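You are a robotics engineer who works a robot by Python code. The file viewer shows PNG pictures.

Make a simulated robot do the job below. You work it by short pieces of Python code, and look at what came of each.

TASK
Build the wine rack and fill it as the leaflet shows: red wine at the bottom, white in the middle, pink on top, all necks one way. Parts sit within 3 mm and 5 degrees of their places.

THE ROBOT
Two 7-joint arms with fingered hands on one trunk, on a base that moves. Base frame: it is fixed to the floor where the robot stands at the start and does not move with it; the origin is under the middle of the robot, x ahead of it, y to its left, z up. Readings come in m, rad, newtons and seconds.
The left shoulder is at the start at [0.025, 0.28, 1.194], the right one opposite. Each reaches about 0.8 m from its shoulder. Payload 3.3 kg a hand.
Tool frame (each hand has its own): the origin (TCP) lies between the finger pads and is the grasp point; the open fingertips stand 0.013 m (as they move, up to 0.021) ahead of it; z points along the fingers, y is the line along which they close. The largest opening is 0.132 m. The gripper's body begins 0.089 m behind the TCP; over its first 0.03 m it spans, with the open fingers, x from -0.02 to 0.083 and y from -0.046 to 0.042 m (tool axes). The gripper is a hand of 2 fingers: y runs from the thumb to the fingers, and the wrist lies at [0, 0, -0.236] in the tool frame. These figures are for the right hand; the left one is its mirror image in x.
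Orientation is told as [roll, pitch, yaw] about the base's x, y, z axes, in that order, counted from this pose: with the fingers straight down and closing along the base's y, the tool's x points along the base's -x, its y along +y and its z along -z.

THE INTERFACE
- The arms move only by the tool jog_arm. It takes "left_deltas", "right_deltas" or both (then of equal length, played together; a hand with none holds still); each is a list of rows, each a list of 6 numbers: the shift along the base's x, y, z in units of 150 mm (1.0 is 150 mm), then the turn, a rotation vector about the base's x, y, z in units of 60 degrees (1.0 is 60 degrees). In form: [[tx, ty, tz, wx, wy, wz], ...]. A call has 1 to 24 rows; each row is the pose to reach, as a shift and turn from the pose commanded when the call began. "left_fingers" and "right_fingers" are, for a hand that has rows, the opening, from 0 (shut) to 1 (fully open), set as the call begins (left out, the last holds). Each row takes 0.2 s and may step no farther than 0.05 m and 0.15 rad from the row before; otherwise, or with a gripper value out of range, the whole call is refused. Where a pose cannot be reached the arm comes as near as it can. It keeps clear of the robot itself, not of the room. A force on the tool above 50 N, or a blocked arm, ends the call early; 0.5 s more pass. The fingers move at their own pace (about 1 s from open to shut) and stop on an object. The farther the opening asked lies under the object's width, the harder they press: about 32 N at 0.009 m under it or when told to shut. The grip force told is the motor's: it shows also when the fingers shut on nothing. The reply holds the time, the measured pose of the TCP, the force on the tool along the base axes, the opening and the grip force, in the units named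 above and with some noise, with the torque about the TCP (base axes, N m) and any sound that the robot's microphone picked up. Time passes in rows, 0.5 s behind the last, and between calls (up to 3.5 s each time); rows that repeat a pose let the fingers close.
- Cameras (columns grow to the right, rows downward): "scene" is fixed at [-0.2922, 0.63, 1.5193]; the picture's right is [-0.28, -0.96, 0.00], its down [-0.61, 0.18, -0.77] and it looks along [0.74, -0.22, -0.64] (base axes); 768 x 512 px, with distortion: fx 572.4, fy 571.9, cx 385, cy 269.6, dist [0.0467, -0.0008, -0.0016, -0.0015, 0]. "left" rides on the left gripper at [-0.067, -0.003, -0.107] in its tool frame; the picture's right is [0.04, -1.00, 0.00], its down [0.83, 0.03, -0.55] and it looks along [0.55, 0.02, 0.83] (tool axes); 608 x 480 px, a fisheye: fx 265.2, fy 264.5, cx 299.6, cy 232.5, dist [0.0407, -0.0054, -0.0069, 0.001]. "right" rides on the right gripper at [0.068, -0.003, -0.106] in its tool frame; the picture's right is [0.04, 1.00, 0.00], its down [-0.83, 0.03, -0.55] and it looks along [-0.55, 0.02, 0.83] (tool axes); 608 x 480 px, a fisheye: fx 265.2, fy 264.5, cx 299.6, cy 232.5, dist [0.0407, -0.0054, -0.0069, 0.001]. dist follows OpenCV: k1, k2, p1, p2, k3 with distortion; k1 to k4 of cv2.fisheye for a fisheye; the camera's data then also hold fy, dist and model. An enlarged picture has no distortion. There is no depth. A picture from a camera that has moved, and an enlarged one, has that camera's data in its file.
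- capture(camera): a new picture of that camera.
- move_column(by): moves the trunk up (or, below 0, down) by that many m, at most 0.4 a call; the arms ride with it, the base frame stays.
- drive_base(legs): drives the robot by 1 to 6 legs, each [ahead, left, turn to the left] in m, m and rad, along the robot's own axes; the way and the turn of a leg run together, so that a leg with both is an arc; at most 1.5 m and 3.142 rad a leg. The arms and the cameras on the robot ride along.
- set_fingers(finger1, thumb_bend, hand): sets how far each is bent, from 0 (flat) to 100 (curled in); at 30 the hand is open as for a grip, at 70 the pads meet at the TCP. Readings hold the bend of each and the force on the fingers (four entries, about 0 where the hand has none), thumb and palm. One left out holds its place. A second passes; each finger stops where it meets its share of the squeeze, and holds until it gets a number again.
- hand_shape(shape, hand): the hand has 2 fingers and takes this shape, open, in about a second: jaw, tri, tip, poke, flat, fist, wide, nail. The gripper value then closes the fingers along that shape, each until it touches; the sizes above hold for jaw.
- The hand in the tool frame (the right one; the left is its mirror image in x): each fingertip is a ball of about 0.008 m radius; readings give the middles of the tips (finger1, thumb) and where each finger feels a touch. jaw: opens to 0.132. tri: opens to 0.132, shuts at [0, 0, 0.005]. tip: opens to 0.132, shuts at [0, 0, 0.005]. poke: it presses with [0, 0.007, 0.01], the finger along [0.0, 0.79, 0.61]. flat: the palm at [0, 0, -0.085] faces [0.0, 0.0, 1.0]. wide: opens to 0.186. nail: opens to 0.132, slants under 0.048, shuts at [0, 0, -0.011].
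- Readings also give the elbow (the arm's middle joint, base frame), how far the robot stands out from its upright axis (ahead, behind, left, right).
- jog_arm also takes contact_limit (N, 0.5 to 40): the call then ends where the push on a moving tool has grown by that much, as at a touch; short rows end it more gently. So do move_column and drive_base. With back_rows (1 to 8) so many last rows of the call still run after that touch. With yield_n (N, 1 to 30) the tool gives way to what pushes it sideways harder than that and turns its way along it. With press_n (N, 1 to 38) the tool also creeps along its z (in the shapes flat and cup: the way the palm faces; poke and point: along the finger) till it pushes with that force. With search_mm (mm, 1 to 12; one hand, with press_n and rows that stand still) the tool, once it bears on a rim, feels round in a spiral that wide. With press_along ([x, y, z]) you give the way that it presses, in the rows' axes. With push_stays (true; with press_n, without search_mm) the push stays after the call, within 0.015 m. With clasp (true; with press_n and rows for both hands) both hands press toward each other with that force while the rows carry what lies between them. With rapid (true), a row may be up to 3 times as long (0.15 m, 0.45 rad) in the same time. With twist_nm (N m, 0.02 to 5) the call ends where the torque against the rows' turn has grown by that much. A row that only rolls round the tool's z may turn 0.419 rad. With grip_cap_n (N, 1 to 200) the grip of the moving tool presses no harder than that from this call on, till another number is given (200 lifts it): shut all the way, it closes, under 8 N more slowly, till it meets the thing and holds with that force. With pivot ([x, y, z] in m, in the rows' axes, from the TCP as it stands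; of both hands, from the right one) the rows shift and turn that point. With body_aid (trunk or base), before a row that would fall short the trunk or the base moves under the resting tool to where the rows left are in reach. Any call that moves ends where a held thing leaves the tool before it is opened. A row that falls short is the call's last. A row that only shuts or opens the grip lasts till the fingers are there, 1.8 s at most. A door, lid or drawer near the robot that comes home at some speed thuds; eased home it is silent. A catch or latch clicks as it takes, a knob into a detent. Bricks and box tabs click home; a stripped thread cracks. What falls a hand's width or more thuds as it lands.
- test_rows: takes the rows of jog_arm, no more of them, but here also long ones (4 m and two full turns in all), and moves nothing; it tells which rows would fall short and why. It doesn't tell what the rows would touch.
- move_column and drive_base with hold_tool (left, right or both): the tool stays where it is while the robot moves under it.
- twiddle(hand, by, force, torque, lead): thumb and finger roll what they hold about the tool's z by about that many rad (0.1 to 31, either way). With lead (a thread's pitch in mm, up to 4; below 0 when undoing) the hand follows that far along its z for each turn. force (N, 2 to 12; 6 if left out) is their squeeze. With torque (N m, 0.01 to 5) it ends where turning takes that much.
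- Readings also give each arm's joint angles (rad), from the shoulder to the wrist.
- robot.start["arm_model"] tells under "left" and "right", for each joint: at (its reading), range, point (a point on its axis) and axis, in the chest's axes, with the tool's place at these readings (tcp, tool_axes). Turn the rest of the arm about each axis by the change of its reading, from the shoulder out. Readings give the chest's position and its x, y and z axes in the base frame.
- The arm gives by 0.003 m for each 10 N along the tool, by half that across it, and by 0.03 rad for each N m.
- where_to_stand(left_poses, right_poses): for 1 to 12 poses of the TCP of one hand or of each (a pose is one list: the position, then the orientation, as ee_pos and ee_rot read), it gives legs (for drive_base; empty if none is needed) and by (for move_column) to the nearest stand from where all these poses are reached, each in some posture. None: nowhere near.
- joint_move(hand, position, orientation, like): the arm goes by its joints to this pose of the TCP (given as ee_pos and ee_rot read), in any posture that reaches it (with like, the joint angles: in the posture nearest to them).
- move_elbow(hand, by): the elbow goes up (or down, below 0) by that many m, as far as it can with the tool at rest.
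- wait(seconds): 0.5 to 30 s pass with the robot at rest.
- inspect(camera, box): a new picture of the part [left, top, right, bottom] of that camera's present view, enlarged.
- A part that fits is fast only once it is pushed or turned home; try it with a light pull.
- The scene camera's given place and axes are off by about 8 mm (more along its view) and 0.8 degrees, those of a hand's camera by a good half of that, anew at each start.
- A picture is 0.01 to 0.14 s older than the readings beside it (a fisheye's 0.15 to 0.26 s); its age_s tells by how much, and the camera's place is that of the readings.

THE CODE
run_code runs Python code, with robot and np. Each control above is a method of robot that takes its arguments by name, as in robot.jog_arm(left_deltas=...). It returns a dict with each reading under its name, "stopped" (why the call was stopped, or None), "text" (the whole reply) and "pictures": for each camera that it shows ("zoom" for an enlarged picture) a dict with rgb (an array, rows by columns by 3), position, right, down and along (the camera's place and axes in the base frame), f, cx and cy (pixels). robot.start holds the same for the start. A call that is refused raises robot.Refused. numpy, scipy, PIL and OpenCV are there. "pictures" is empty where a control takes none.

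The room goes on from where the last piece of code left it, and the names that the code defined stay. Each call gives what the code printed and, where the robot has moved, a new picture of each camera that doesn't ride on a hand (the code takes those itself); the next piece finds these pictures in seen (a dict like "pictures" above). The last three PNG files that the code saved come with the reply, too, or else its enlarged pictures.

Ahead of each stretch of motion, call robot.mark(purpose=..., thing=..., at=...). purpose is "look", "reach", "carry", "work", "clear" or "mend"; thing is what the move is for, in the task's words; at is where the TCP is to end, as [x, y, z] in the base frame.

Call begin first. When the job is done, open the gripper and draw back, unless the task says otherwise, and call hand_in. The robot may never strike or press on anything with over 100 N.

Request:
begin()

```text
The code runs in /workdir/runs/start0.
t: 0.0
left_ee_pos: [0.3705, 0.1765, 1.0659]
left_ee_rot: [-0.001, 0.001, -0.001]
left_ft_force: [0.1, 0.1, 0.7]
left_ft_torque: [0.02, 0.03, -0.02]
left_width: 0.132
left_finger_force: 0.1
left_shape: jaw
left_bend: [30.0, 30.0]
left_finger forces: [0.0, 0.0, 0.1, 0.0, 0.0, 0.1]
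left_fingertips: [[0.0002, 0.0745, 0.0049], [-0.0002, -0.0752, 0.0046]]
left_joint angles: [2.276, 0.347, -1.82, 1.766, -1.447, 0.618, -1.765]
left_elbow: [0.2488, 0.3533, 1.3679]
right_ee_pos: [0.3703, -0.1747, 1.0363]
right_ee_rot: [-0.001, 0.003, -0.003]
right_ft_force: [-0.3, -0.5, 0.1]
right_ft_torque: [0.0, -0.02, -0.02]
right_width: 0.1323
right_finger_force: 0.0
right_shape: jaw
right_bend: [30.0, 30.0]
right_finger forces: [0.0, 0.0, 0.0, 0.0, 0.1, 0.0]
right_fingertips: [[-0.0002, 0.0726, 0.0041], [0.0004, -0.0738, 0.005]]
right_joint angles: [2.234, 0.354, -1.874, 1.827, -1.353, 0.555, 1.443]
right_elbow: [0.2562, -0.3572, 1.3519]
trunk travel left (down, up): [-0.475, 0.286]
robot x, y, heading: [-0.0005, -0.0014, 0.0]
stands out: [0.461, 0.28, 0.414, 0.417]
chest position: [0.0101, 0.0001, 1.194]
chest axes: [[0.9996, 0.0, -0.0297], [0.0, 1.0, 0.0], [0.0297, 0.0, 0.9996]]
at 0 s; pictures: scene
```

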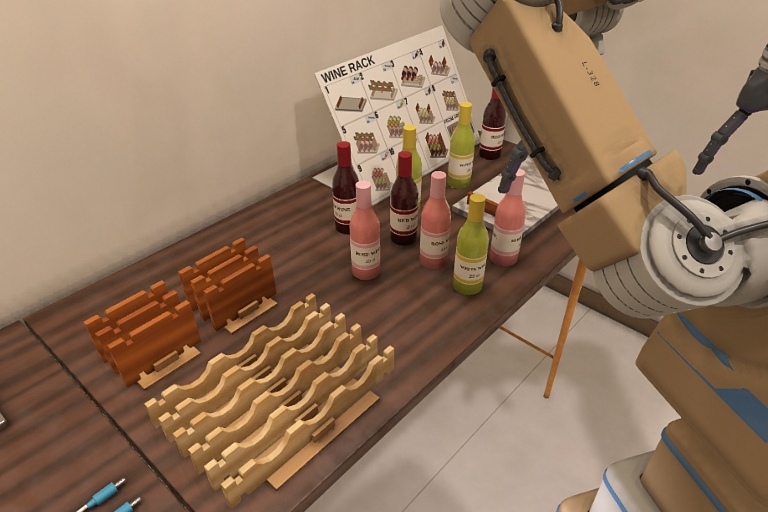

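```python
from PIL import Image
import json
print(robot.start.keys())
print(robot.start['arm_model'])
def save(p,name):
    Image.fromarray(p['rgb']).save(name)
r=robot.inspect(camera='scene',box=[300,15,500,215]); save(r['pictures']['zoom'],'a.png')
print({k:v for k,v in r['pictures']['zoom'].items() if k!='rgb'}, r['pictures']['zoom']['rgb'].shape)
L0=robot.capture(camera='left')['pictures']['left']; save(L0,'b.png')
R0=robot.capture(camera='right')['pictures']['right']; save(R0,'c.png')
print({k:v for k,v in L0.items() if k!='rgb'})
print({k:v for k,v in R0.items() if k!='rgb'})
```

```text
dict_keys(['stopped', 'text', 't', 'left_ee_pos', 'left_ee_rot', 'left_ft_force', 'left_ft_torque', 'left_width', 'left_finger_force', 'left_shape', 'left_bend', 'left_finger forces', 'left_fingertips', 'left_joint angles', 'left_elbow', 'right_ee_pos', 'right_ee_rot', 'right_ft_force', 'right_ft_torque', 'right_width', 'right_finger_force', 'right_shape', 'right_bend', 'right_finger forces', 'right_fingertips', 'right_joint angles', 'right_elbow', 'trunk travel left (down, up)', 'robot x, y, heading', 'stands out', 'chest position', 'chest axes', 'pictures', 'arm_model'])
{'left': {'at': [2.27521, 0.3468, -1.82073, 1.76558, -1.4467, 0.6182, -1.7647], 'range': [[-1.15192, 2.96706], [-0.40143, 2.56563], [-2.56563, 2.56563], [0.03491, 2.51327], [-1.46608, 1.46608], [-2.00713, 2.00713], [-3.00197, 3.00197]], 'point': [[0.0154, 0.2142, 0.0009], [0.0154, 0.2802, 0.0009], [0.0778, 0.3099, 0.0543], [0.235, 0.3534, 0.1798], [0.3096, 0.1678, 0.1786], [0.3517, 0.1757, 0.1223], [0.3535, 0.1757, 0.0673]], 'axis': [[0.0, -1.0, 0.0], [-0.6505, 0.0, 0.7595], [-0.7142, -0.34, -0.6118], [0.5665, 0.2326, -0.7906], [-0.7803, -0.1571, -0.6053], [-0.1929, 0.9812, -0.0061], [-0.0326, -0.0002, 0.9995]],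 'slides': [False, False, False, False, False, False, False], 'tcp': [0.3594, 0.1758, -0.114], 'tool_axes': [[-0.9995, -0.0003, -0.0326], [-0.0003, 1.0, 0.0002], [0.0326, 0.0002, -0.9995]]}, 'right': {'at': [2.23455, 0.35395, -1.87466, 1.82806, -1.35263, 0.55467, 1.44391], 'range': [[-1.15192, 2.96706], [-0.40143, 2.56563], [-2.56563, 2.56563], [0.03491, 2.51327], [-1.46608, 1.46608], [-2.00713, 2.00713], [-3.00197, 3.00197]], 'point': [[0.0154, -0.2142, 0.0009], [0.0154, -0.2802, 0.0009], [0.0798, -0.3105, 0.0516], [0.2425, -0.3558, 0.1691], [0.314, -0.17, 0.1497], [0.3529, -0.1748, 0.0908], [0.3547, -0.1748, 0.0358]], 'axis': [[0.0, -1.0, 0.0], [0.619, 0.0, -0.7854], [0.7367, -0.3467, 0.5807], [-0.5092, 0.2807, 0.8136], [0.8256, -0.1075, 0.5538], [0.127, 0.9919, 0.0034], [0.0324, -0.0008, -0.9995]], 'slides': [False, False, False, False, False, False, False], 'tcp': [0.3606, -0.175, -0.1454], 'tool_axes': [[-0.9995, 0.0004, -0.0324], [0.0004, 1.0, -0.0008], [0.0324, -0.0008, -0.9995]]}}
{'position': array([-0.2922,  0.63  ,  1.5193]), 'right': array([-0.2835, -0.959 ,  0.    ]), 'down': array([-0.6122,  0.181 , -0.7697]), 'along': array([ 0.7381, -0.2182, -0.6384]), 'f': 1483.7, 'cx': 345.0, 'cy': 653.3, 'age_s': 0.034} (512, 768, 3)
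{'position': array([0.4372, 0.1731, 1.173 ]), 'right': array([-4.030e-02, -9.992e-01,  2.000e-04]), 'down': array([-0.8316,  0.0337,  0.5543]), 'along': array([-0.5538,  0.0221, -0.8323]), 'f': 265.2, 'cx': 299.6, 'cy': 232.5, 'fy': 264.5, 'dist': array([ 0.0407, -0.0054, -0.0069,  0.001 ]), 'model': 'fisheye', 'age_s': 0.211}
{'position': array([ 0.3031, -0.1782,  1.1395]), 'right': array([-3.980e-02,  9.992e-01, -4.000e-04]), 'down': array([0.8336, 0.0334, 0.5513]), 'along': array([ 0.5509,  0.0215, -0.8343]), 'f': 265.2, 'cx': 299.6, 'cy': 232.5, 'fy': 264.5, 'dist': array([ 0.0407, -0.0054, -0.0069,  0.001 ]), 'model': 'fisheye', 'age_s': 0.219}
at 0 s; pictures: a.png, b.png, c.png
```

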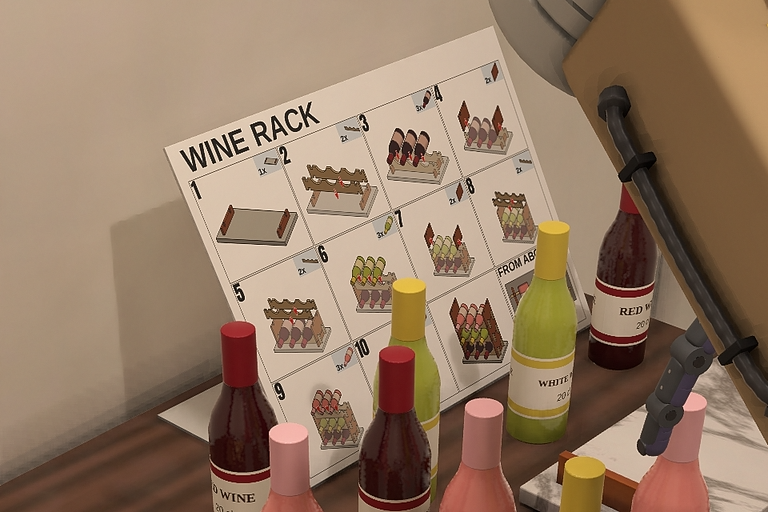

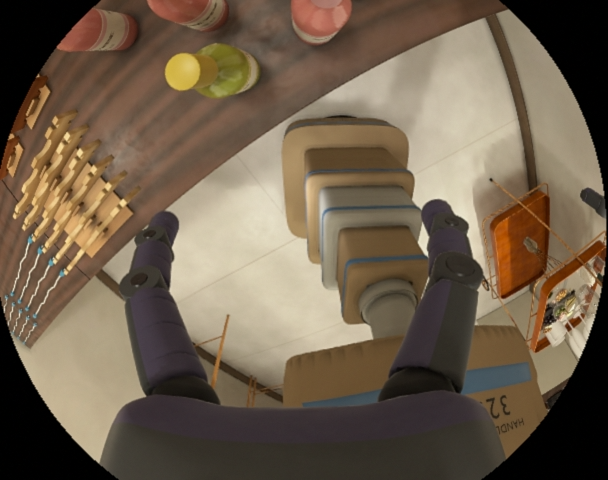

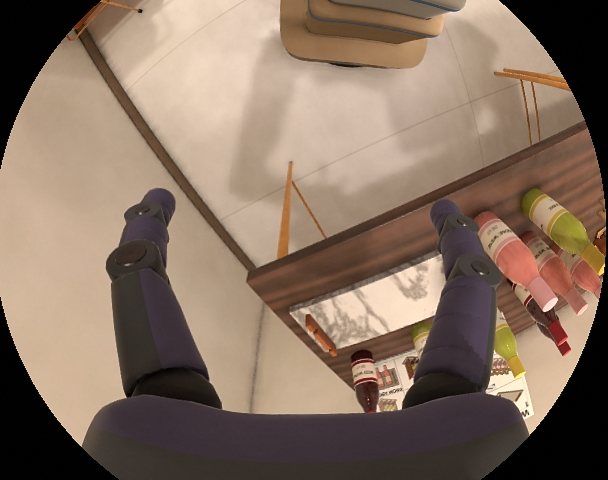

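```python
def zoom(cam,box,name):
    r=robot.inspect(camera=cam,box=box); p=r['pictures']['zoom']; save(p,name); return p
zoom('scene',[320,55,405,125],'a.png')
zoom('scene',[385,35,470,110],'b.png')
zoom('scene',[335,110,425,205],'c.png')
```

```text
at 0 s; pictures: a.png, b.png, c.png
```

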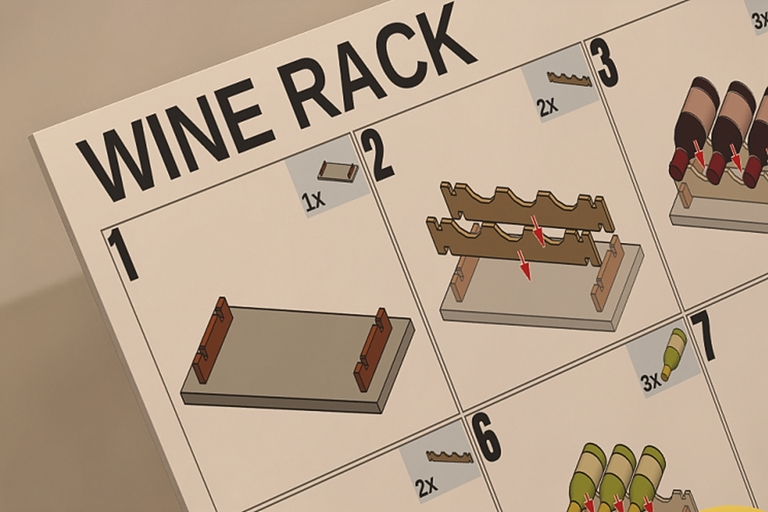

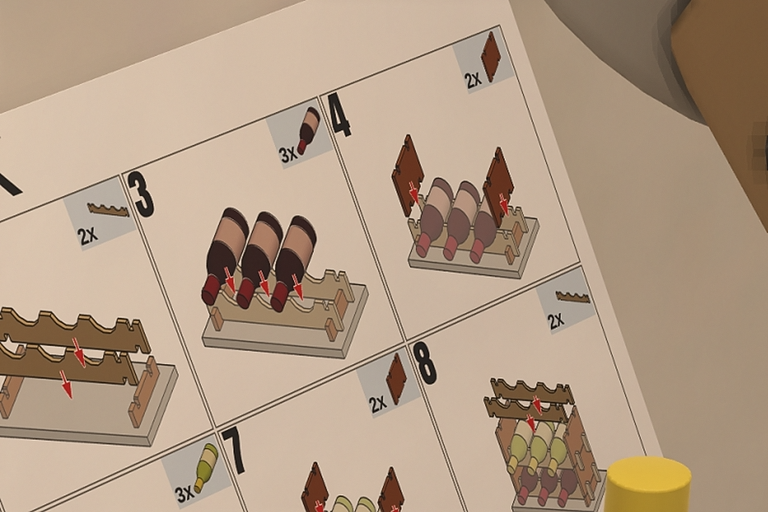

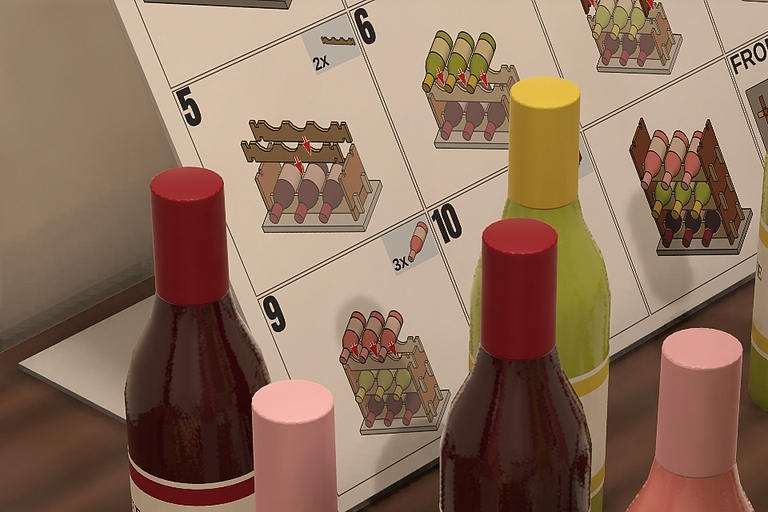

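```python
zoom('scene',[400,90,485,175],'a.png')
zoom('scene',[70,225,290,400],'b.png')
zoom('scene',[130,280,410,512],'c.png')
```

```text
at 0 s; pictures: a.png, b.png, c.png
```

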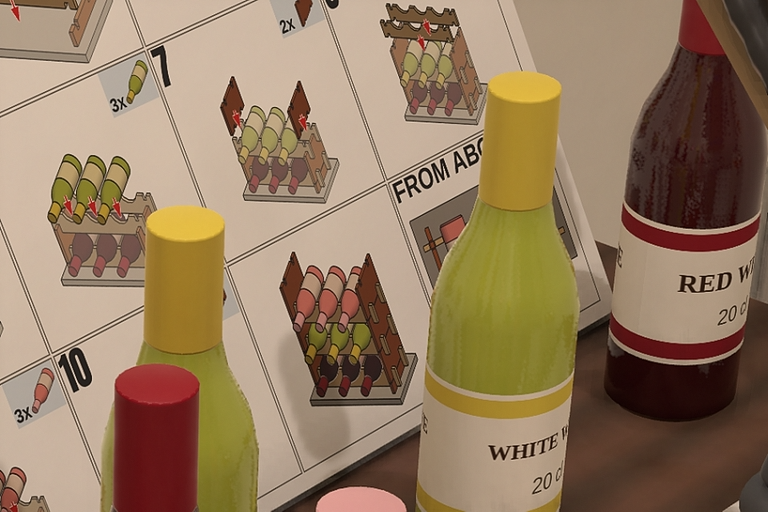

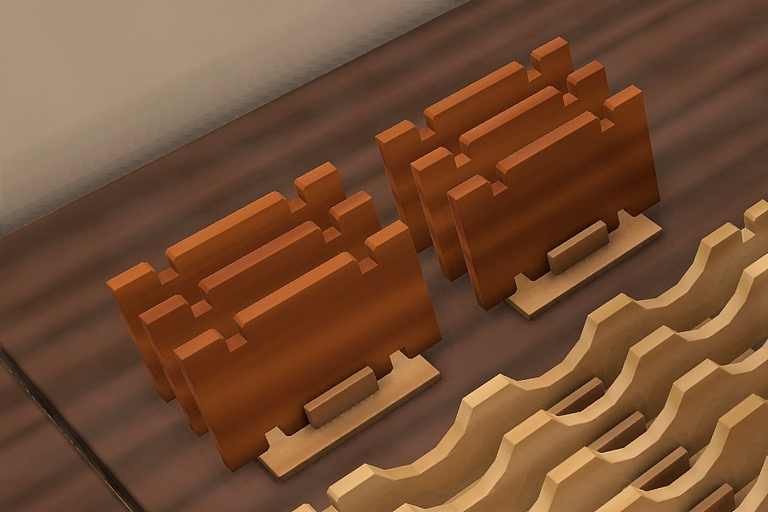

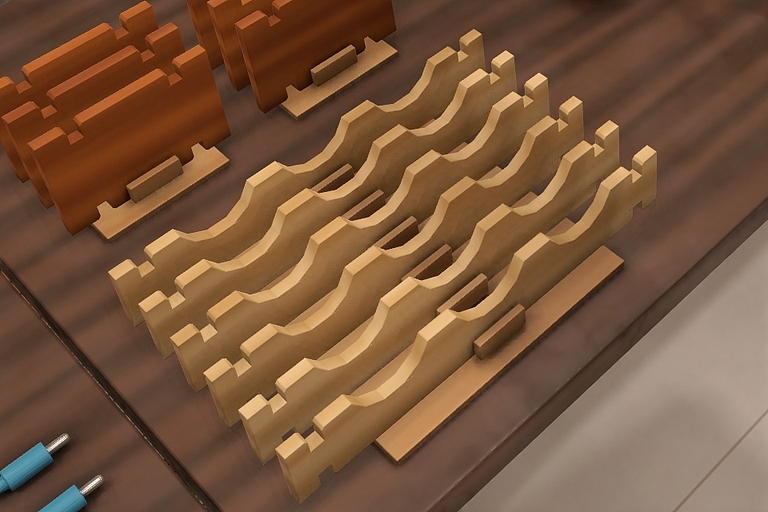

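```python
zoom('scene',[430,120,600,290],'a.png')
zoom('right',[270,230,530,420],'b.png')
zoom('left',[0,60,180,300],'c.png')
```

```text
at 0 s; pictures: a.png, b.png, c.png
```

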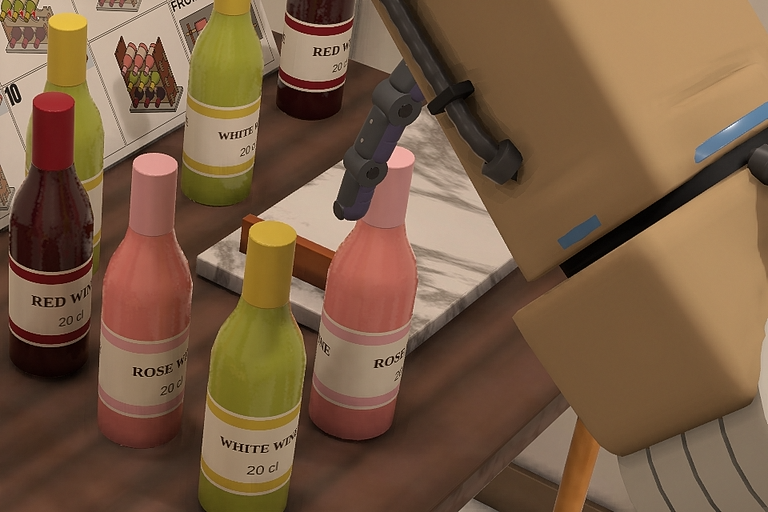

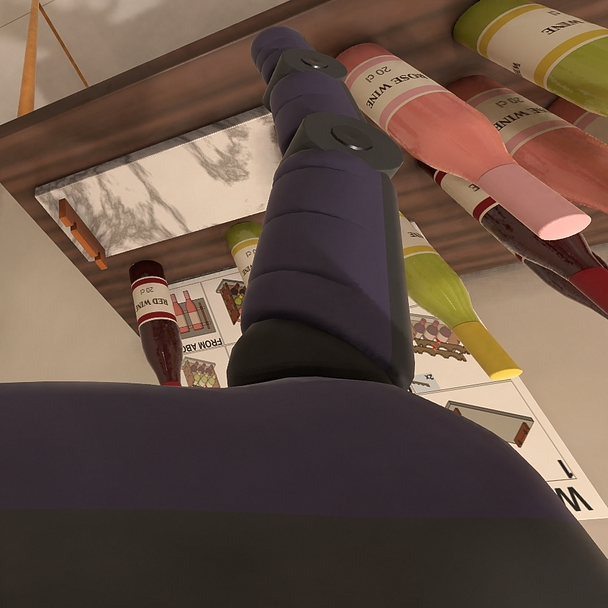

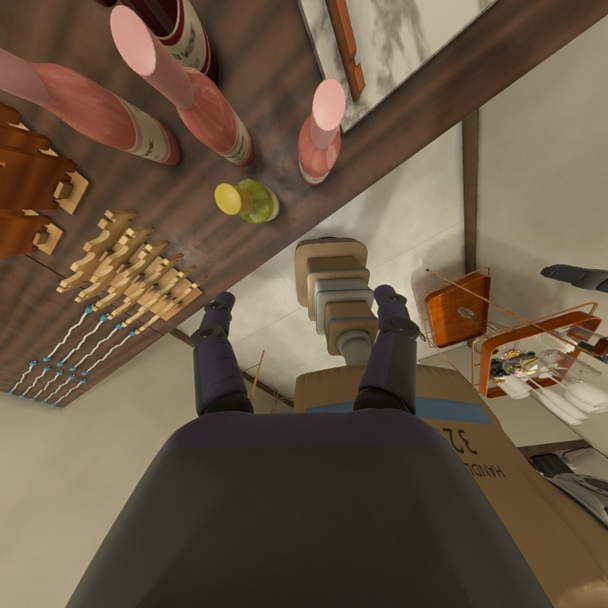

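```python
import cv2
from scipy.spatial.transform import Rotation as Rot
np.set_printoptions(precision=4,suppress=True,linewidth=160)
S0=robot.start['pictures']['scene']
print({k:v for k,v in S0.items() if k!='rgb'})
def camR(p): return np.array([p['right'],p['down'],p['along']],float).T
def ray(p,uv):
    u,v=uv; fy=p.get('fy',p['f'])
    K=np.array([[p['f'],0,p['cx']],[0,fy,p['cy']],[0,0,1.]])
    if p.get('model')=='fisheye':
        x=(u-p['cx'])/p['f']; y=(v-p['cy'])/fy; td=np.hypot(x,y); k=p['dist']; t=td
        for _ in range(30):
            t=t-(t*(1+k[0]*t**2+k[1]*t**4+k[2]*t**6+k[3]*t**8)-td)/(1+3*k[0]*t**2+5*k[1]*t**4+7*k[2]*t**6+9*k[3]*t**8)
        d=np.array([np.sin(t)*x/max(td,1e-9),np.sin(t)*y/max(td,1e-9),np.cos(t)])
    elif 'dist' in p and p['dist'] is not None:
        q=cv2.undistortPoints(np.array([[[u,v]]],float),K,np.array(p['dist'],float))[0,0]; d=np.array([q[0],q[1],1.])
    else: d=np.array([(u-p['cx'])/p['f'],(v-p['cy'])/fy,1.])
    d=camR(p)@d; return np.array(p['position'],float),d/np.linalg.norm(d)
def proj(p,X):
    X=np.atleast_2d(np.array(X,float)); c=(X-p['position'])@np.linalg.inv(camR(p)).T; fy=p.get('fy',p['f'])
    if p.get('model')=='fisheye':
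        r=np.hypot(c[:,0],c[:,1]); t=np.arctan2(r,c[:,2]); k=p['dist']; td=t*(1+k[0]*t**2+k[1]*t**4+k[2]*t**6+k[3]*t**8)
        x=c[:,0]/np.maximum(r,1e-9)*td; y=c[:,1]/np.maximum(r,1e-9)*td
    else:
        x=c[:,0]/c[:,2]; y=c[:,1]/c[:,2]
        if 'dist' in p and p['dist'] is not None:
            k1,k2,p1,p2,k3=p['dist']; r2=x*x+y*y; g=1+k1*r2+k2*r2**2+k3*r2**3
            x,y=x*g+2*p1*x*y+p2*(r2+2*x*x), y*g+p1*(r2+2*y*y)+2*p2*x*y
    return np.stack([x*p['f']+p['cx'],y*fy+p['cy']],1)
def hit(p,uv,z):
    o,d=ray(p,uv); return o+d*(z-o[2])/d[2]
def tri(*obs):
    A=np.zeros((3,3));b=np.zeros(3);rs=[]
    for p,uv in obs:
        o,d=ray(p,uv);M=np.eye(3)-np.outer(d,d);A+=M;b+=M@o;rs.append((o,M))
    X=np.linalg.solve(A,b); return X,[round(float(np.linalg.norm(M@(X-o))),4) for o,M in rs]
ZL=zoom('left',[0,60,180,300],'c.png'); print({k:v for k,v in ZL.items() if k!='rgb'})
ZR=zoom('right',[270,230,530,420],'b.png'); print({k:v for k,v in ZR.items() if k!='rgb'})
print('white cap',tri((S0,(477,197)),(L0,(183,72))))
print('pink cap',tri((S0,(520,172)),(ZL,(329,104)),(ZR,(567,223))))
print('rail holder corner',tri((S0,(379,398)),(L0,(133,212))))
print('rail holder corner',tri((S0,(279,488)),(L0,(96,256))))
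```

```text
{'position': array([-0.2922,  0.63  ,  1.5193]), 'right': array([-0.2835, -0.959 ,  0.    ]), 'down': array([-0.6122,  0.181 , -0.7697]), 'along': array([ 0.7381, -0.2182, -0.6384]), 'f': 572.4, 'cx': 385.0, 'cy': 269.6, 'fy': 571.9, 'dist': array([ 0.0467, -0.0008, -0.0016, -0.0015,  0.    ]), 'model': 'radial', 'age_s': 0.034}
{'position': array([0.4372, 0.1731, 1.173 ]), 'right': array([-0.0403, -0.9992,  0.0002]), 'down': array([-0.8316,  0.0337,  0.5543]), 'along': array([-0.5538,  0.0221, -0.8323]), 'f': 141.8, 'cx': 303.8, 'cy': 303.8, 'age_s': 0.211}
{'position': array([ 0.3031, -0.1782,  1.1395]), 'right': array([-0.0398,  0.9992, -0.0004]), 'down': array([0.8336, 0.0334, 0.5513]), 'along': array([ 0.5509,  0.0215, -0.8343]), 'f': 377.9, 'cx': 49.9, 'cy': 78.5, 'age_s': 0.219}
white cap (array([0.4488, 0.2487, 0.9979]), [0.0012, 0.0012])
pink cap (array([0.4985, 0.149 , 0.9982]), [0.0044, 0.0051, 0.0067])
rail holder corner (array([0.245 , 0.4822, 0.7994]), [0.0015, 0.0015])
rail holder corner (array([0.1406, 0.6489, 0.7943]), [0.0024, 0.0024])
at 0 s; pictures: c.png, b.png
```

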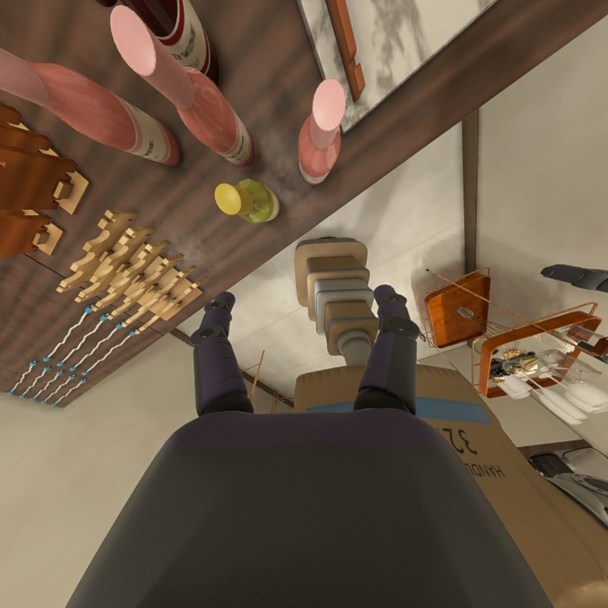

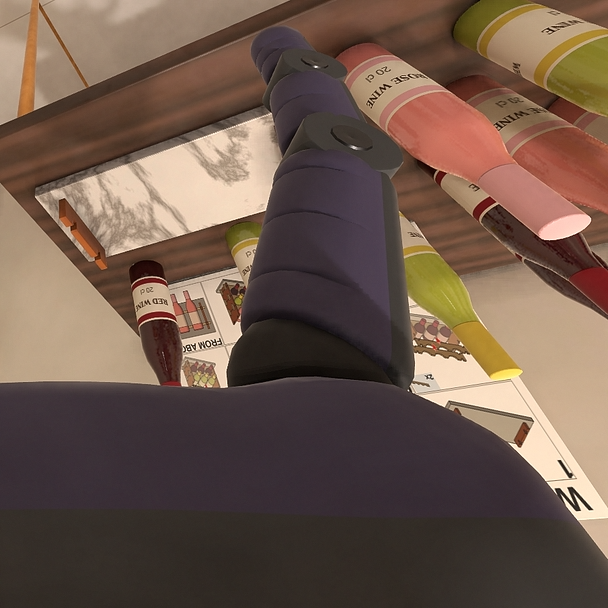

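```python
def topview(p,z,xr,yr,s=0.001,M=None):
    # image: up = +x, left = +y (in frame M: 4x4 to base)
    xs=np.arange(xr[1],xr[0],-s); ys=np.arange(yr[1],yr[0],-s)
    X,Y=np.meshgrid(xs,ys,indexing='ij'); P=np.stack([X.ravel(),Y.ravel(),np.full(X.size,z)],1)
    if M is not None: P=P@M[:3,:3].T+M[:3,3]
    uv=proj(p,P).astype(np.float32)
    return cv2.remap(p['rgb'],uv[:,0].reshape(X.shape),uv[:,1].reshape(X.shape),cv2.INTER_CUBIC)
im=topview(S0,0.795,(-0.1,1.2),(-0.4,1.1),0.0015)
for x in np.arange(0,1.2,0.1):
    r=int((1.2-x)/0.0015); cv2.line(im,(0,r),(im.shape[1],r),(255,255,255),1); cv2.putText(im,'%.1f'%x,(2,r-2),0,0.4,(0,255,0))
for y in np.arange(-0.3,1.1,0.1):
    c=int((1.1-y)/0.0015); cv2.line(im,(c,0),(c,im.shape[0]),(255,255,255),1); cv2.putText(im,'%.1f'%y,(c+2,12),0,0.4,(0,255,0))
Image.fromarray(im).save('a.png')
caps={'red1':(344,145),'pink1':(363,185),'red2':(405,154),'white1':(409,127),'pink2':(438,174),'white2':(477,197),'pink3':(520,172),'white3':(465,105)}
for k,v in caps.items(): print(k,hit(S0,v,0.998))
print('red3 base',hit(S0,(490,152),0.795))
for uv in [(310,500),(560,230),(510,143),(20,322),(190,505)]: print(uv,hit(S0,uv,0.795))
for uv in [(35,186),(108,258),(272,112)]: print(hit(ZR,uv,0.81))
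print(hit(R0,(248,274),0.795),hit(R0,(580,128),0.795))
```

```text
red1 [0.6935 0.4209 0.998 ]
pink1 [0.5416 0.4232 0.998 ]
red2 [0.6264 0.3191 0.998 ]
white1 [0.7315 0.2765 0.998 ]
pink2 [0.5398 0.2855 0.998 ]
white2 [0.45   0.2493 0.998 ]
pink3 [0.5041 0.1428 0.998 ]
white3 [0.7972 0.127  0.998 ]
red3 base [ 0.9305 -0.0188  0.795 ]
(310, 500) [0.1133 0.6137 0.795 ]
(560, 230) [ 0.5662 -0.0169  0.795 ]
(510, 143) [ 0.9609 -0.0909  0.795 ]
(20, 322) [0.5874 1.0362 0.795 ]
(190, 505) [0.1525 0.7652 0.795 ]
[ 0.6871 -0.1823  0.81  ]
[ 0.8445 -0.0683  0.81  ]
[0.5553 0.0783 0.81  ]
[ 0.6226 -0.2573  0.795 ] [0.2783 0.3385 0.795 ]
at 0 s; pictures: a.png
```

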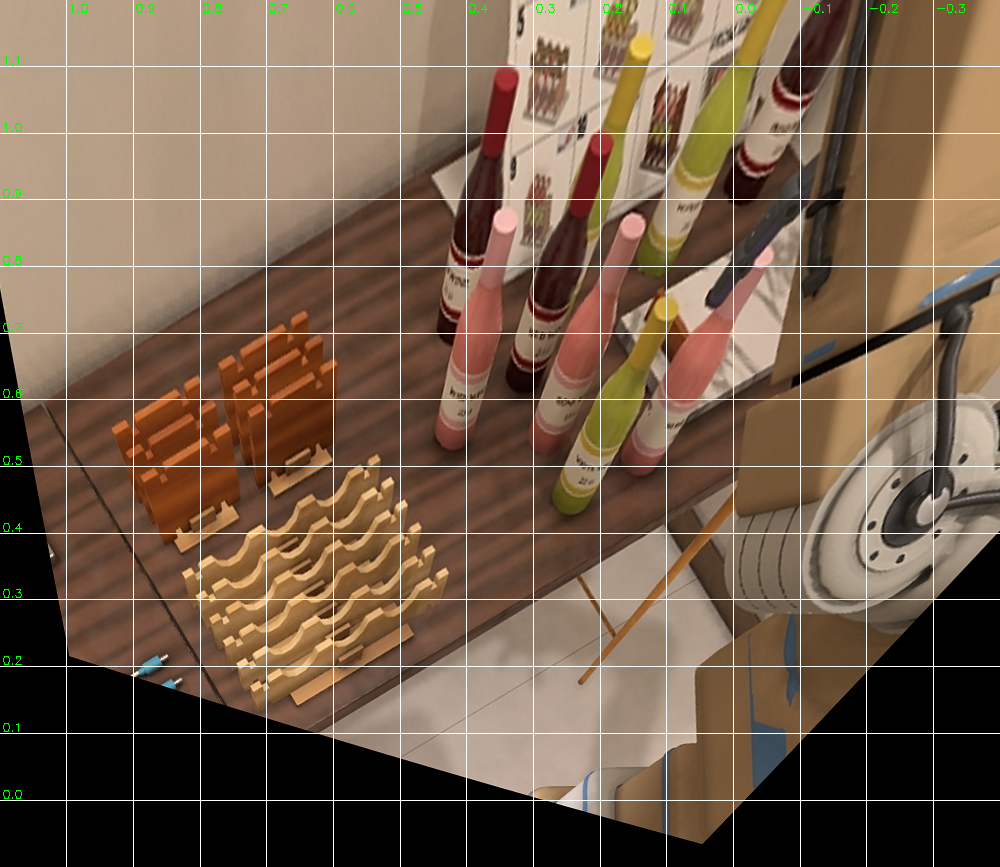

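```python
TH=np.radians(30.3)
RT=Rot.from_euler('z',TH).as_matrix()
MT=np.eye(4); MT[:3,:3]=RT
def toT(X): return np.array(X)@RT
def toB(X): return np.array(X)@RT.T
print('skirting R0 (floor side)',[toT(hit(R0,uv,0)) for uv in [(90,33),(140,112),(220,218)]])
print('skirting S0',[toT(hit(S0,uv,0)) for uv in [(578,300),(640,335)]])
print('leg S0',toT(hit(S0,(547,397),0)),'leg R0',toT(hit(R0,(291,162),0)),toT(hit(R0,(497,72),0)))
print('leg L0',toT(hit(L0,(228,316),0)),toT(hit(L0,(492,180),0)))
print('robot base R0',[hit(R0,uv,0.25) for uv in [(283,50),(330,66),(418,65),(428,50)]])
print('robot base L0',[hit(L0,uv,0.25) for uv in [(285,128),(345,118),(405,128),(288,235)]])
print('robot base tri',tri((R0,(420,63)),(L0,(290,123))),tri((R0,(284,51)),(L0,(402,126))))
im=topview(S0,0.80,(0.35,1.05),(-0.6,0.7),0.0012,MT)
for x in np.arange(0.4,1.05,0.1):
    r=int((1.05-x)/0.0012); cv2.line(im,(0,r),(im.shape[1],r),(255,255,255),1); cv2.putText(im,'%.1f'%x,(2,r-2),0,0.4,(0,255,0))
for y in np.arange(-0.5,0.7,0.1):
    c=int((0.7-y)/0.0012); cv2.line(im,(c,0),(c,im.shape[0]),(255,255,255),1); cv2.putText(im,'%.1f'%y,(c+2,12),0,0.4,(0,255,0))
Image.fromarray(im).save('a.png')
zoom('scene',[480,125,560,205],'b.png')
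zoom('right',[310,330,400,420],'c.png')
```

```text
skirting R0 (floor side) [array([-0.6019, -0.9969,  0.    ]), array([-0.0904, -0.9941,  0.    ]), array([ 0.5669, -0.9781,  0.    ])]
skirting S0 [array([ 0.6453, -1.0223,  0.    ]), array([ 0.3904, -1.0054, -0.    ])]
leg S0 [ 0.4874 -0.5302  0.    ] leg R0 [ 0.4847 -0.5174  0.    ] [0.4765 0.5675 0.    ]
leg L0 [-0.5252  1.1733  0.    ] [-0.4727 -0.7368  0.    ]
robot base R0 [array([ 0.2203, -0.2329,  0.25  ]), array([ 0.2649, -0.0855,  0.25  ]), array([0.2203, 0.2038, 0.25  ]), array([0.1613, 0.2335, 0.25  ])]
robot base L0 [array([0.2576, 0.2303, 0.25  ]), array([0.2876, 0.0236, 0.25  ]), array([ 0.2577, -0.1972,  0.25  ]), array([-0.1876,  0.2469,  0.25  ])]
robot base tri (array([0.2375, 0.2196, 0.2105]), [0.03, 0.03]) (array([ 0.2222, -0.2425,  0.0927]), [0.0133, 0.0133])
at 0 s; pictures: a.png, b.png, c.png
```

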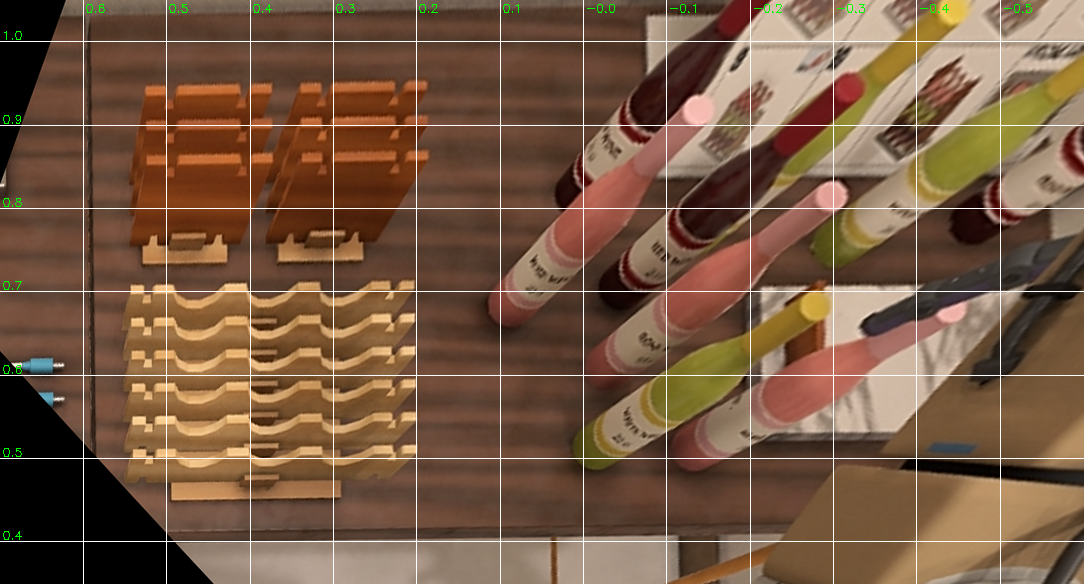

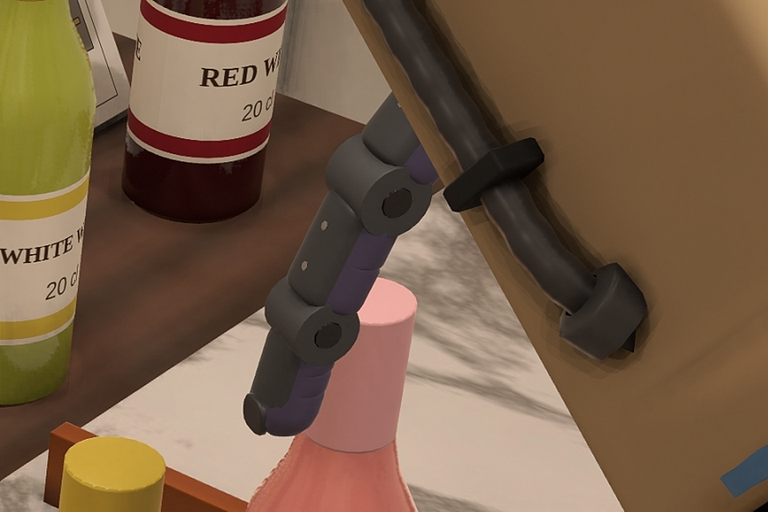

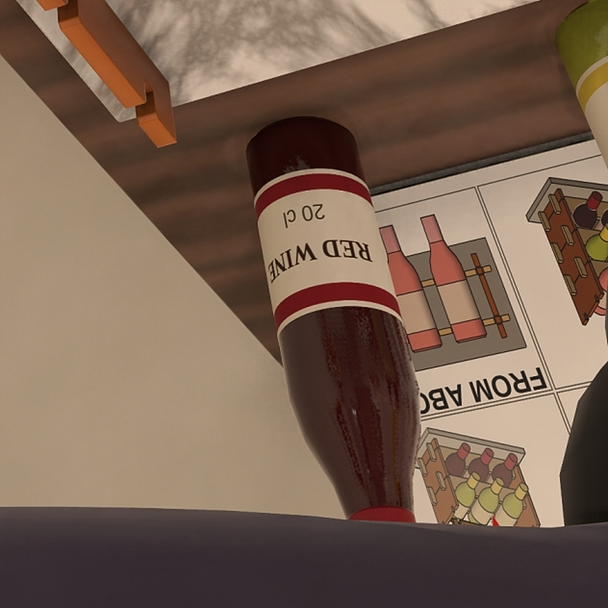

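```python
p=zoom('right',[370,358,404,394],'a.png'); Image.fromarray(p['rgb'][::-1,::-1]).save('a.png')
zoom('scene',[195,440,295,512],'b.png')
zoom('scene',[100,300,210,395],'c.png')
```

```text
at 0 s; pictures: a.png, b.png, c.png
```

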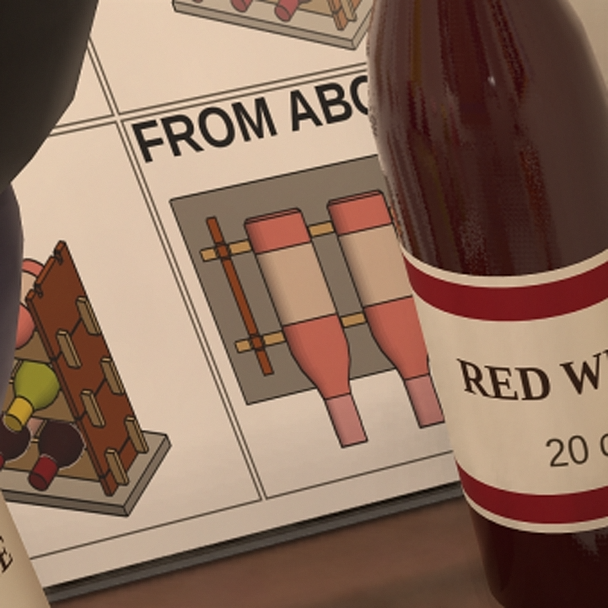

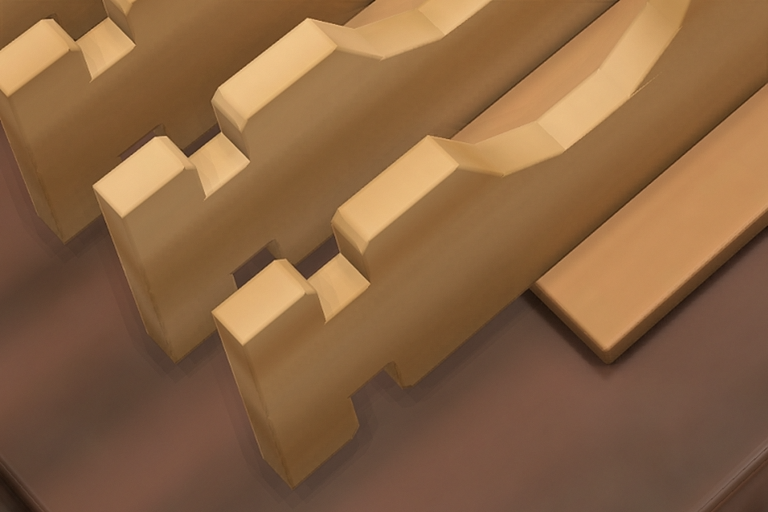

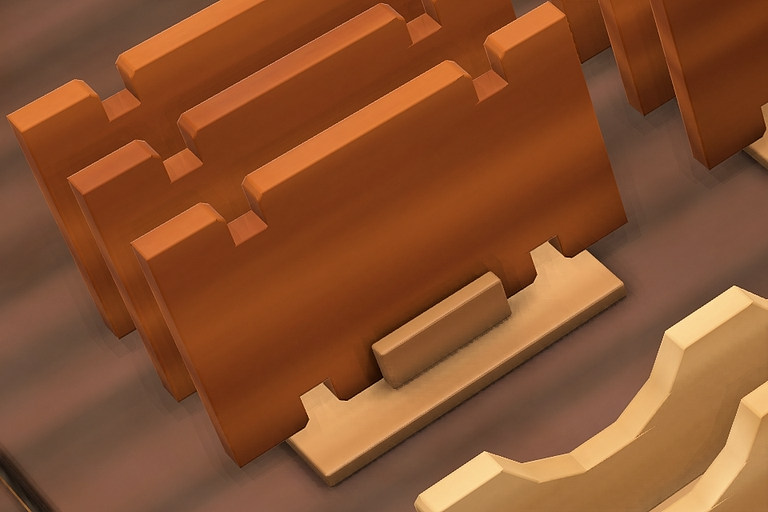

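```python
zoom('right',[285,295,355,365],'a.png')
zoom('scene',[300,285,410,385],'b.png')
zoom('scene',[185,235,290,340],'c.png')
```

```text
at 0 s; pictures: a.png, b.png, c.png
```

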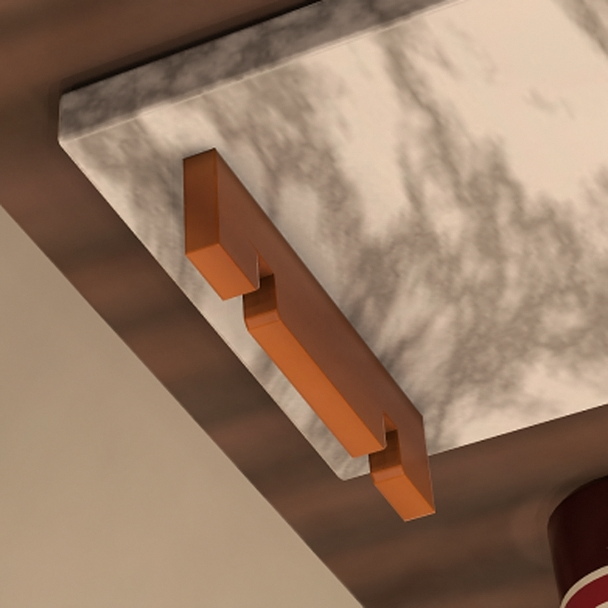

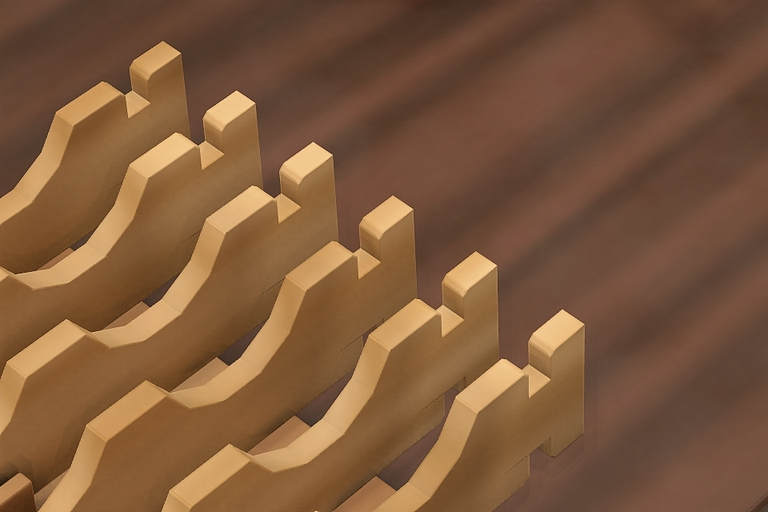

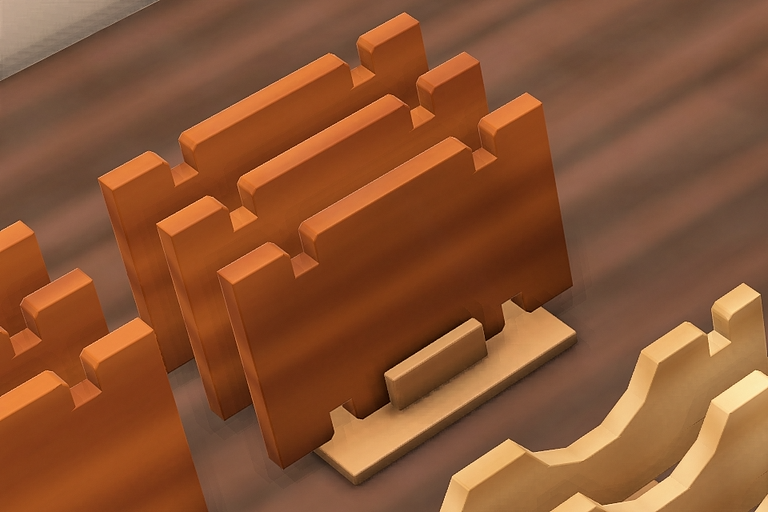

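```python
Za=zoom('scene',[195,440,295,512],'a.png')
Zb=zoom('scene',[300,285,410,385],'a.png')
Zc=zoom('scene',[100,300,210,395],'a.png')
Zd=zoom('scene',[185,235,290,340],'a.png')
def hitT(p,uv,axis,val):
    o,d=ray(p,uv); o=toT(o); d=toT(d); return o+d*(val-o[axis])/d[axis]
ZT=0.795
a=hitT(Za,(612,365),2,ZT); print('holder corner bottom',a, 'top',hitT(Za,(609,350),0,a[0]))
b=hitT(Za,(293,487),2,ZT+0.005); print('rail1 front-left-bottom',b)
for n,uv in dict(top_left=(243,345),slot_top_l=(306,293),slot_bot_l=(326,321),slot_bot_r=(369,285),slot_top_r=(369,240),scal_l=(459,166),scal1=(504,176),scal2=(565,152),scal3=(631,97),uslot_l=(351,396),uslot_r=(395,361),ub_l=(359,435),ub_r=(409,387)).items():
    print(n,hitT(Za,uv,0,b[0]))
zt=hitT(Za,(243,345),0,b[0])[2]
print('back top left',hitT(Za,(212,313),2,zt),'rail2',hitT(Za,(122,217),2,zt),hitT(Za,(93,186),2,zt),'rail3',hitT(Za,(8,98),2,zt))
c=hitT(Zb,(584,436),2,ZT+0.005);print('rail1 right bottom',c,hitT(Zb,(584,324),0,c[0]))
for uv in [(584,324),(496,266),(413,209),(333,156),(255,104),(182,54)]: print('right top front',hitT(Zb,uv,2,zt))
print('slot right',hitT(Zb,(529,399),0,c[0]),hitT(Zb,(551,380),0,c[0]))
print('panel')
d=hitT(Zc,(242,467),2,ZT+0.005); print(d,hitT(Zc,(627,222),2,ZT+0.005))
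for n,uv in dict(tl=(147,262),tr=(565,12),s1l=(235,246),s1r=(267,226),s2l=(479,102),s2r=(507,85),u1l=(301,396),u1r=(329,377),u2l=(530,252),u2r=(555,236)).items(): print(n,hitT(Zc,uv,0,d[0]))
zp=hitT(Zc,(147,262),0,d[0])[2]
for uv in [(131,243),(83,196),(68,178),(21,133),(7,115)]: print(hitT(Zc,uv,2,zp))
for uv in [(232,284),(541,102),(170,236),(479,61),(112,190),(418,21)]: print(hitT(Zd,uv,2,zp))
```

```text
holder corner bottom [0.4491 0.4944 0.795 ] top [0.4491 0.4943 0.8003]
rail1 front-left-bottom [0.4702 0.5509 0.8   ]
top_left [0.4702 0.5513 0.8499]
slot_top_l [0.4702 0.538  0.8502]
slot_bot_l [0.4702 0.536  0.8384]
slot_bot_r [0.4702 0.5266 0.8387]
slot_top_r [0.4702 0.5243 0.8508]
scal_l [0.4702 0.5043 0.8512]
scal1 [0.4702 0.4963 0.8384]
scal2 [0.4702 0.4833 0.8312]
scal3 [0.4702 0.4675 0.8314]
uslot_l [0.4702 0.5357 0.8121]
uslot_r [0.4702 0.5259 0.8116]
ub_l [0.4702 0.5364 0.7991]
ub_r [0.4702 0.5247 0.8008]
back top left [0.4793 0.5515 0.8499] rail2 [0.5069 0.5518 0.8499] [0.516  0.5519 0.8499] rail3 [0.543  0.5525 0.8499]
rail1 right bottom [0.4735 0.2358 0.8   ] [0.4735 0.2366 0.8527]
right top front [0.4752 0.2347 0.8499]
right top front [0.5118 0.2356 0.8499]
right top front [0.5484 0.2357 0.8499]
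right top front [0.5846 0.2365 0.8499]
right top front [0.6214 0.2372 0.8499]
right top front [0.6577 0.2374 0.8499]
slot right [0.4735 0.2611 0.8388] [0.4735 0.2513 0.8393]
panel
[0.7541 0.5443 0.8   ] [0.7563 0.4128 0.8   ]
tl [0.7541 0.5453 0.8885]
tr [0.7541 0.4137 0.8926]
s1l [0.7541 0.523  0.8773]
s1r [0.7541 0.5132 0.8778]
s2l [0.7541 0.446  0.8784]
s2r [0.7541 0.4367 0.8787]
u1l [0.7541 0.522  0.8124]
u1r [0.7541 0.5129 0.813 ]
u2l [0.7541 0.4455 0.8137]
u2r [0.7541 0.4367 0.8139]
[0.764  0.545  0.8885]
[0.7907 0.5457 0.8885]
[0.8005 0.5453 0.8885]
[0.8274 0.5463 0.8885]
[0.8374 0.5457 0.8885]
[0.7577 0.382  0.8885]
[0.7607 0.2491 0.8885]
[0.7944 0.3827 0.8885]
[0.797  0.2496 0.8885]
[0.8306 0.383  0.8885]
[0.8338 0.2502 0.8885]
at 0 s; pictures: a.png
```

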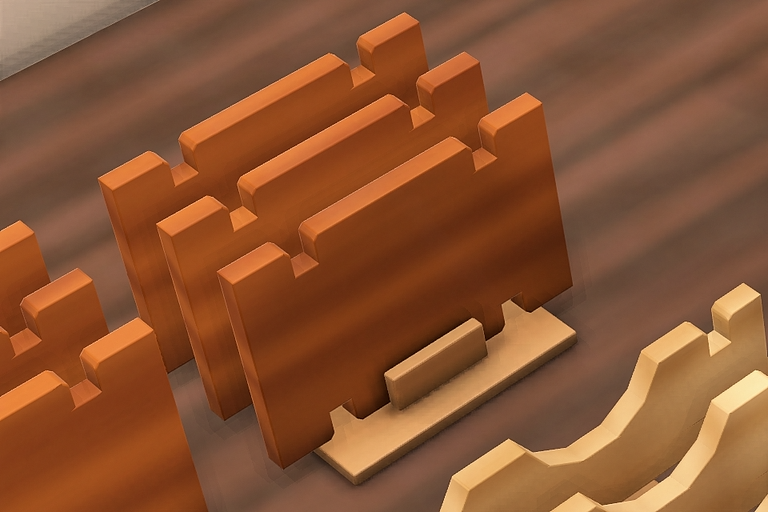

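```python
R0M=np.diag([-1.,1,-1])
def rpy2R(rpy): return Rot.from_euler('xyz',rpy).as_matrix()@R0M
def R2rpy(R): return Rot.from_matrix(R@R0M.T).as_euler('xyz')
def pose(pT,yaw): return list(toB(pT))+[0,0,float((yaw+TH+np.pi)%(2*np.pi)-np.pi)]
for nm,ps in dict(rails=[pose((0.48,0.393,0.83),np.pi/2),pose((0.66,0.393,0.83),np.pi/2)],pan=[pose((0.835,0.48,0.87),np.pi/2),pose((0.835,0.316,0.87),np.pi/2)],rack=[pose((0.64,-0.36,0.84),np.pi/2),pose((0.6,-0.5,1.15),0),pose((0.6,-0.22,0.9),0)]).items():
    print(nm,'L',robot.where_to_stand(left_poses=ps)); print(nm,'R',robot.where_to_stand(right_poses=ps))
zoom('left',[260,105,460,360],'a.png')
zoom('right',[260,0,480,90],'b.png')
zoom('scene',[540,300,768,512],'c.png')
```

```text
rails L {'stopped': None, 'text': 'legs: [[0.075, 0.075, 0.0]]\nby: 0.0', 'legs': [[0.075, 0.075, 0.0]], 'by': 0.0, 'pictures': {}}
rails R {'stopped': None, 'text': 'legs: [[0.0, 0.375, 0.0], [0.0, 0.0, 1.047]]\nby: 0.0', 'legs': [[0.0, 0.375, 0.0], [0.0, 0.0, 1.047]], 'by': 0.0, 'pictures': {}}
pan L {'stopped': None, 'text': 'legs: [[0.15, 0.225, 0.0]]\nby: -0.1', 'legs': [[0.15, 0.225, 0.0]], 'by': -0.1, 'pictures': {}}
pan R {'stopped': None, 'text': 'legs: [[0.075, 0.375, 0.0], [0.0, 0.0, 1.571]]\nby: -0.1', 'legs': [[0.075, 0.375, 0.0], [0.0, 0.0, 1.571]], 'by': -0.1, 'pictures': {}}
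rack L {'stopped': None, 'text': 'legs: [[0.375, -0.225, 0.0]]\nby: 0.0', 'legs': [[0.375, -0.225, 0.0]], 'by': 0.0, 'pictures': {}}
rack R {'stopped': None, 'text': 'legs: [[0.3, 0.0, 0.0], [0.0, 0.0, 0.262]]\nby: 0.0', 'legs': [[0.3, 0.0, 0.0], [0.0, 0.0, 0.262]], 'by': 0.0, 'pictures': {}}
at 0 s; pictures: scene, a.png, b.png, c.png
```

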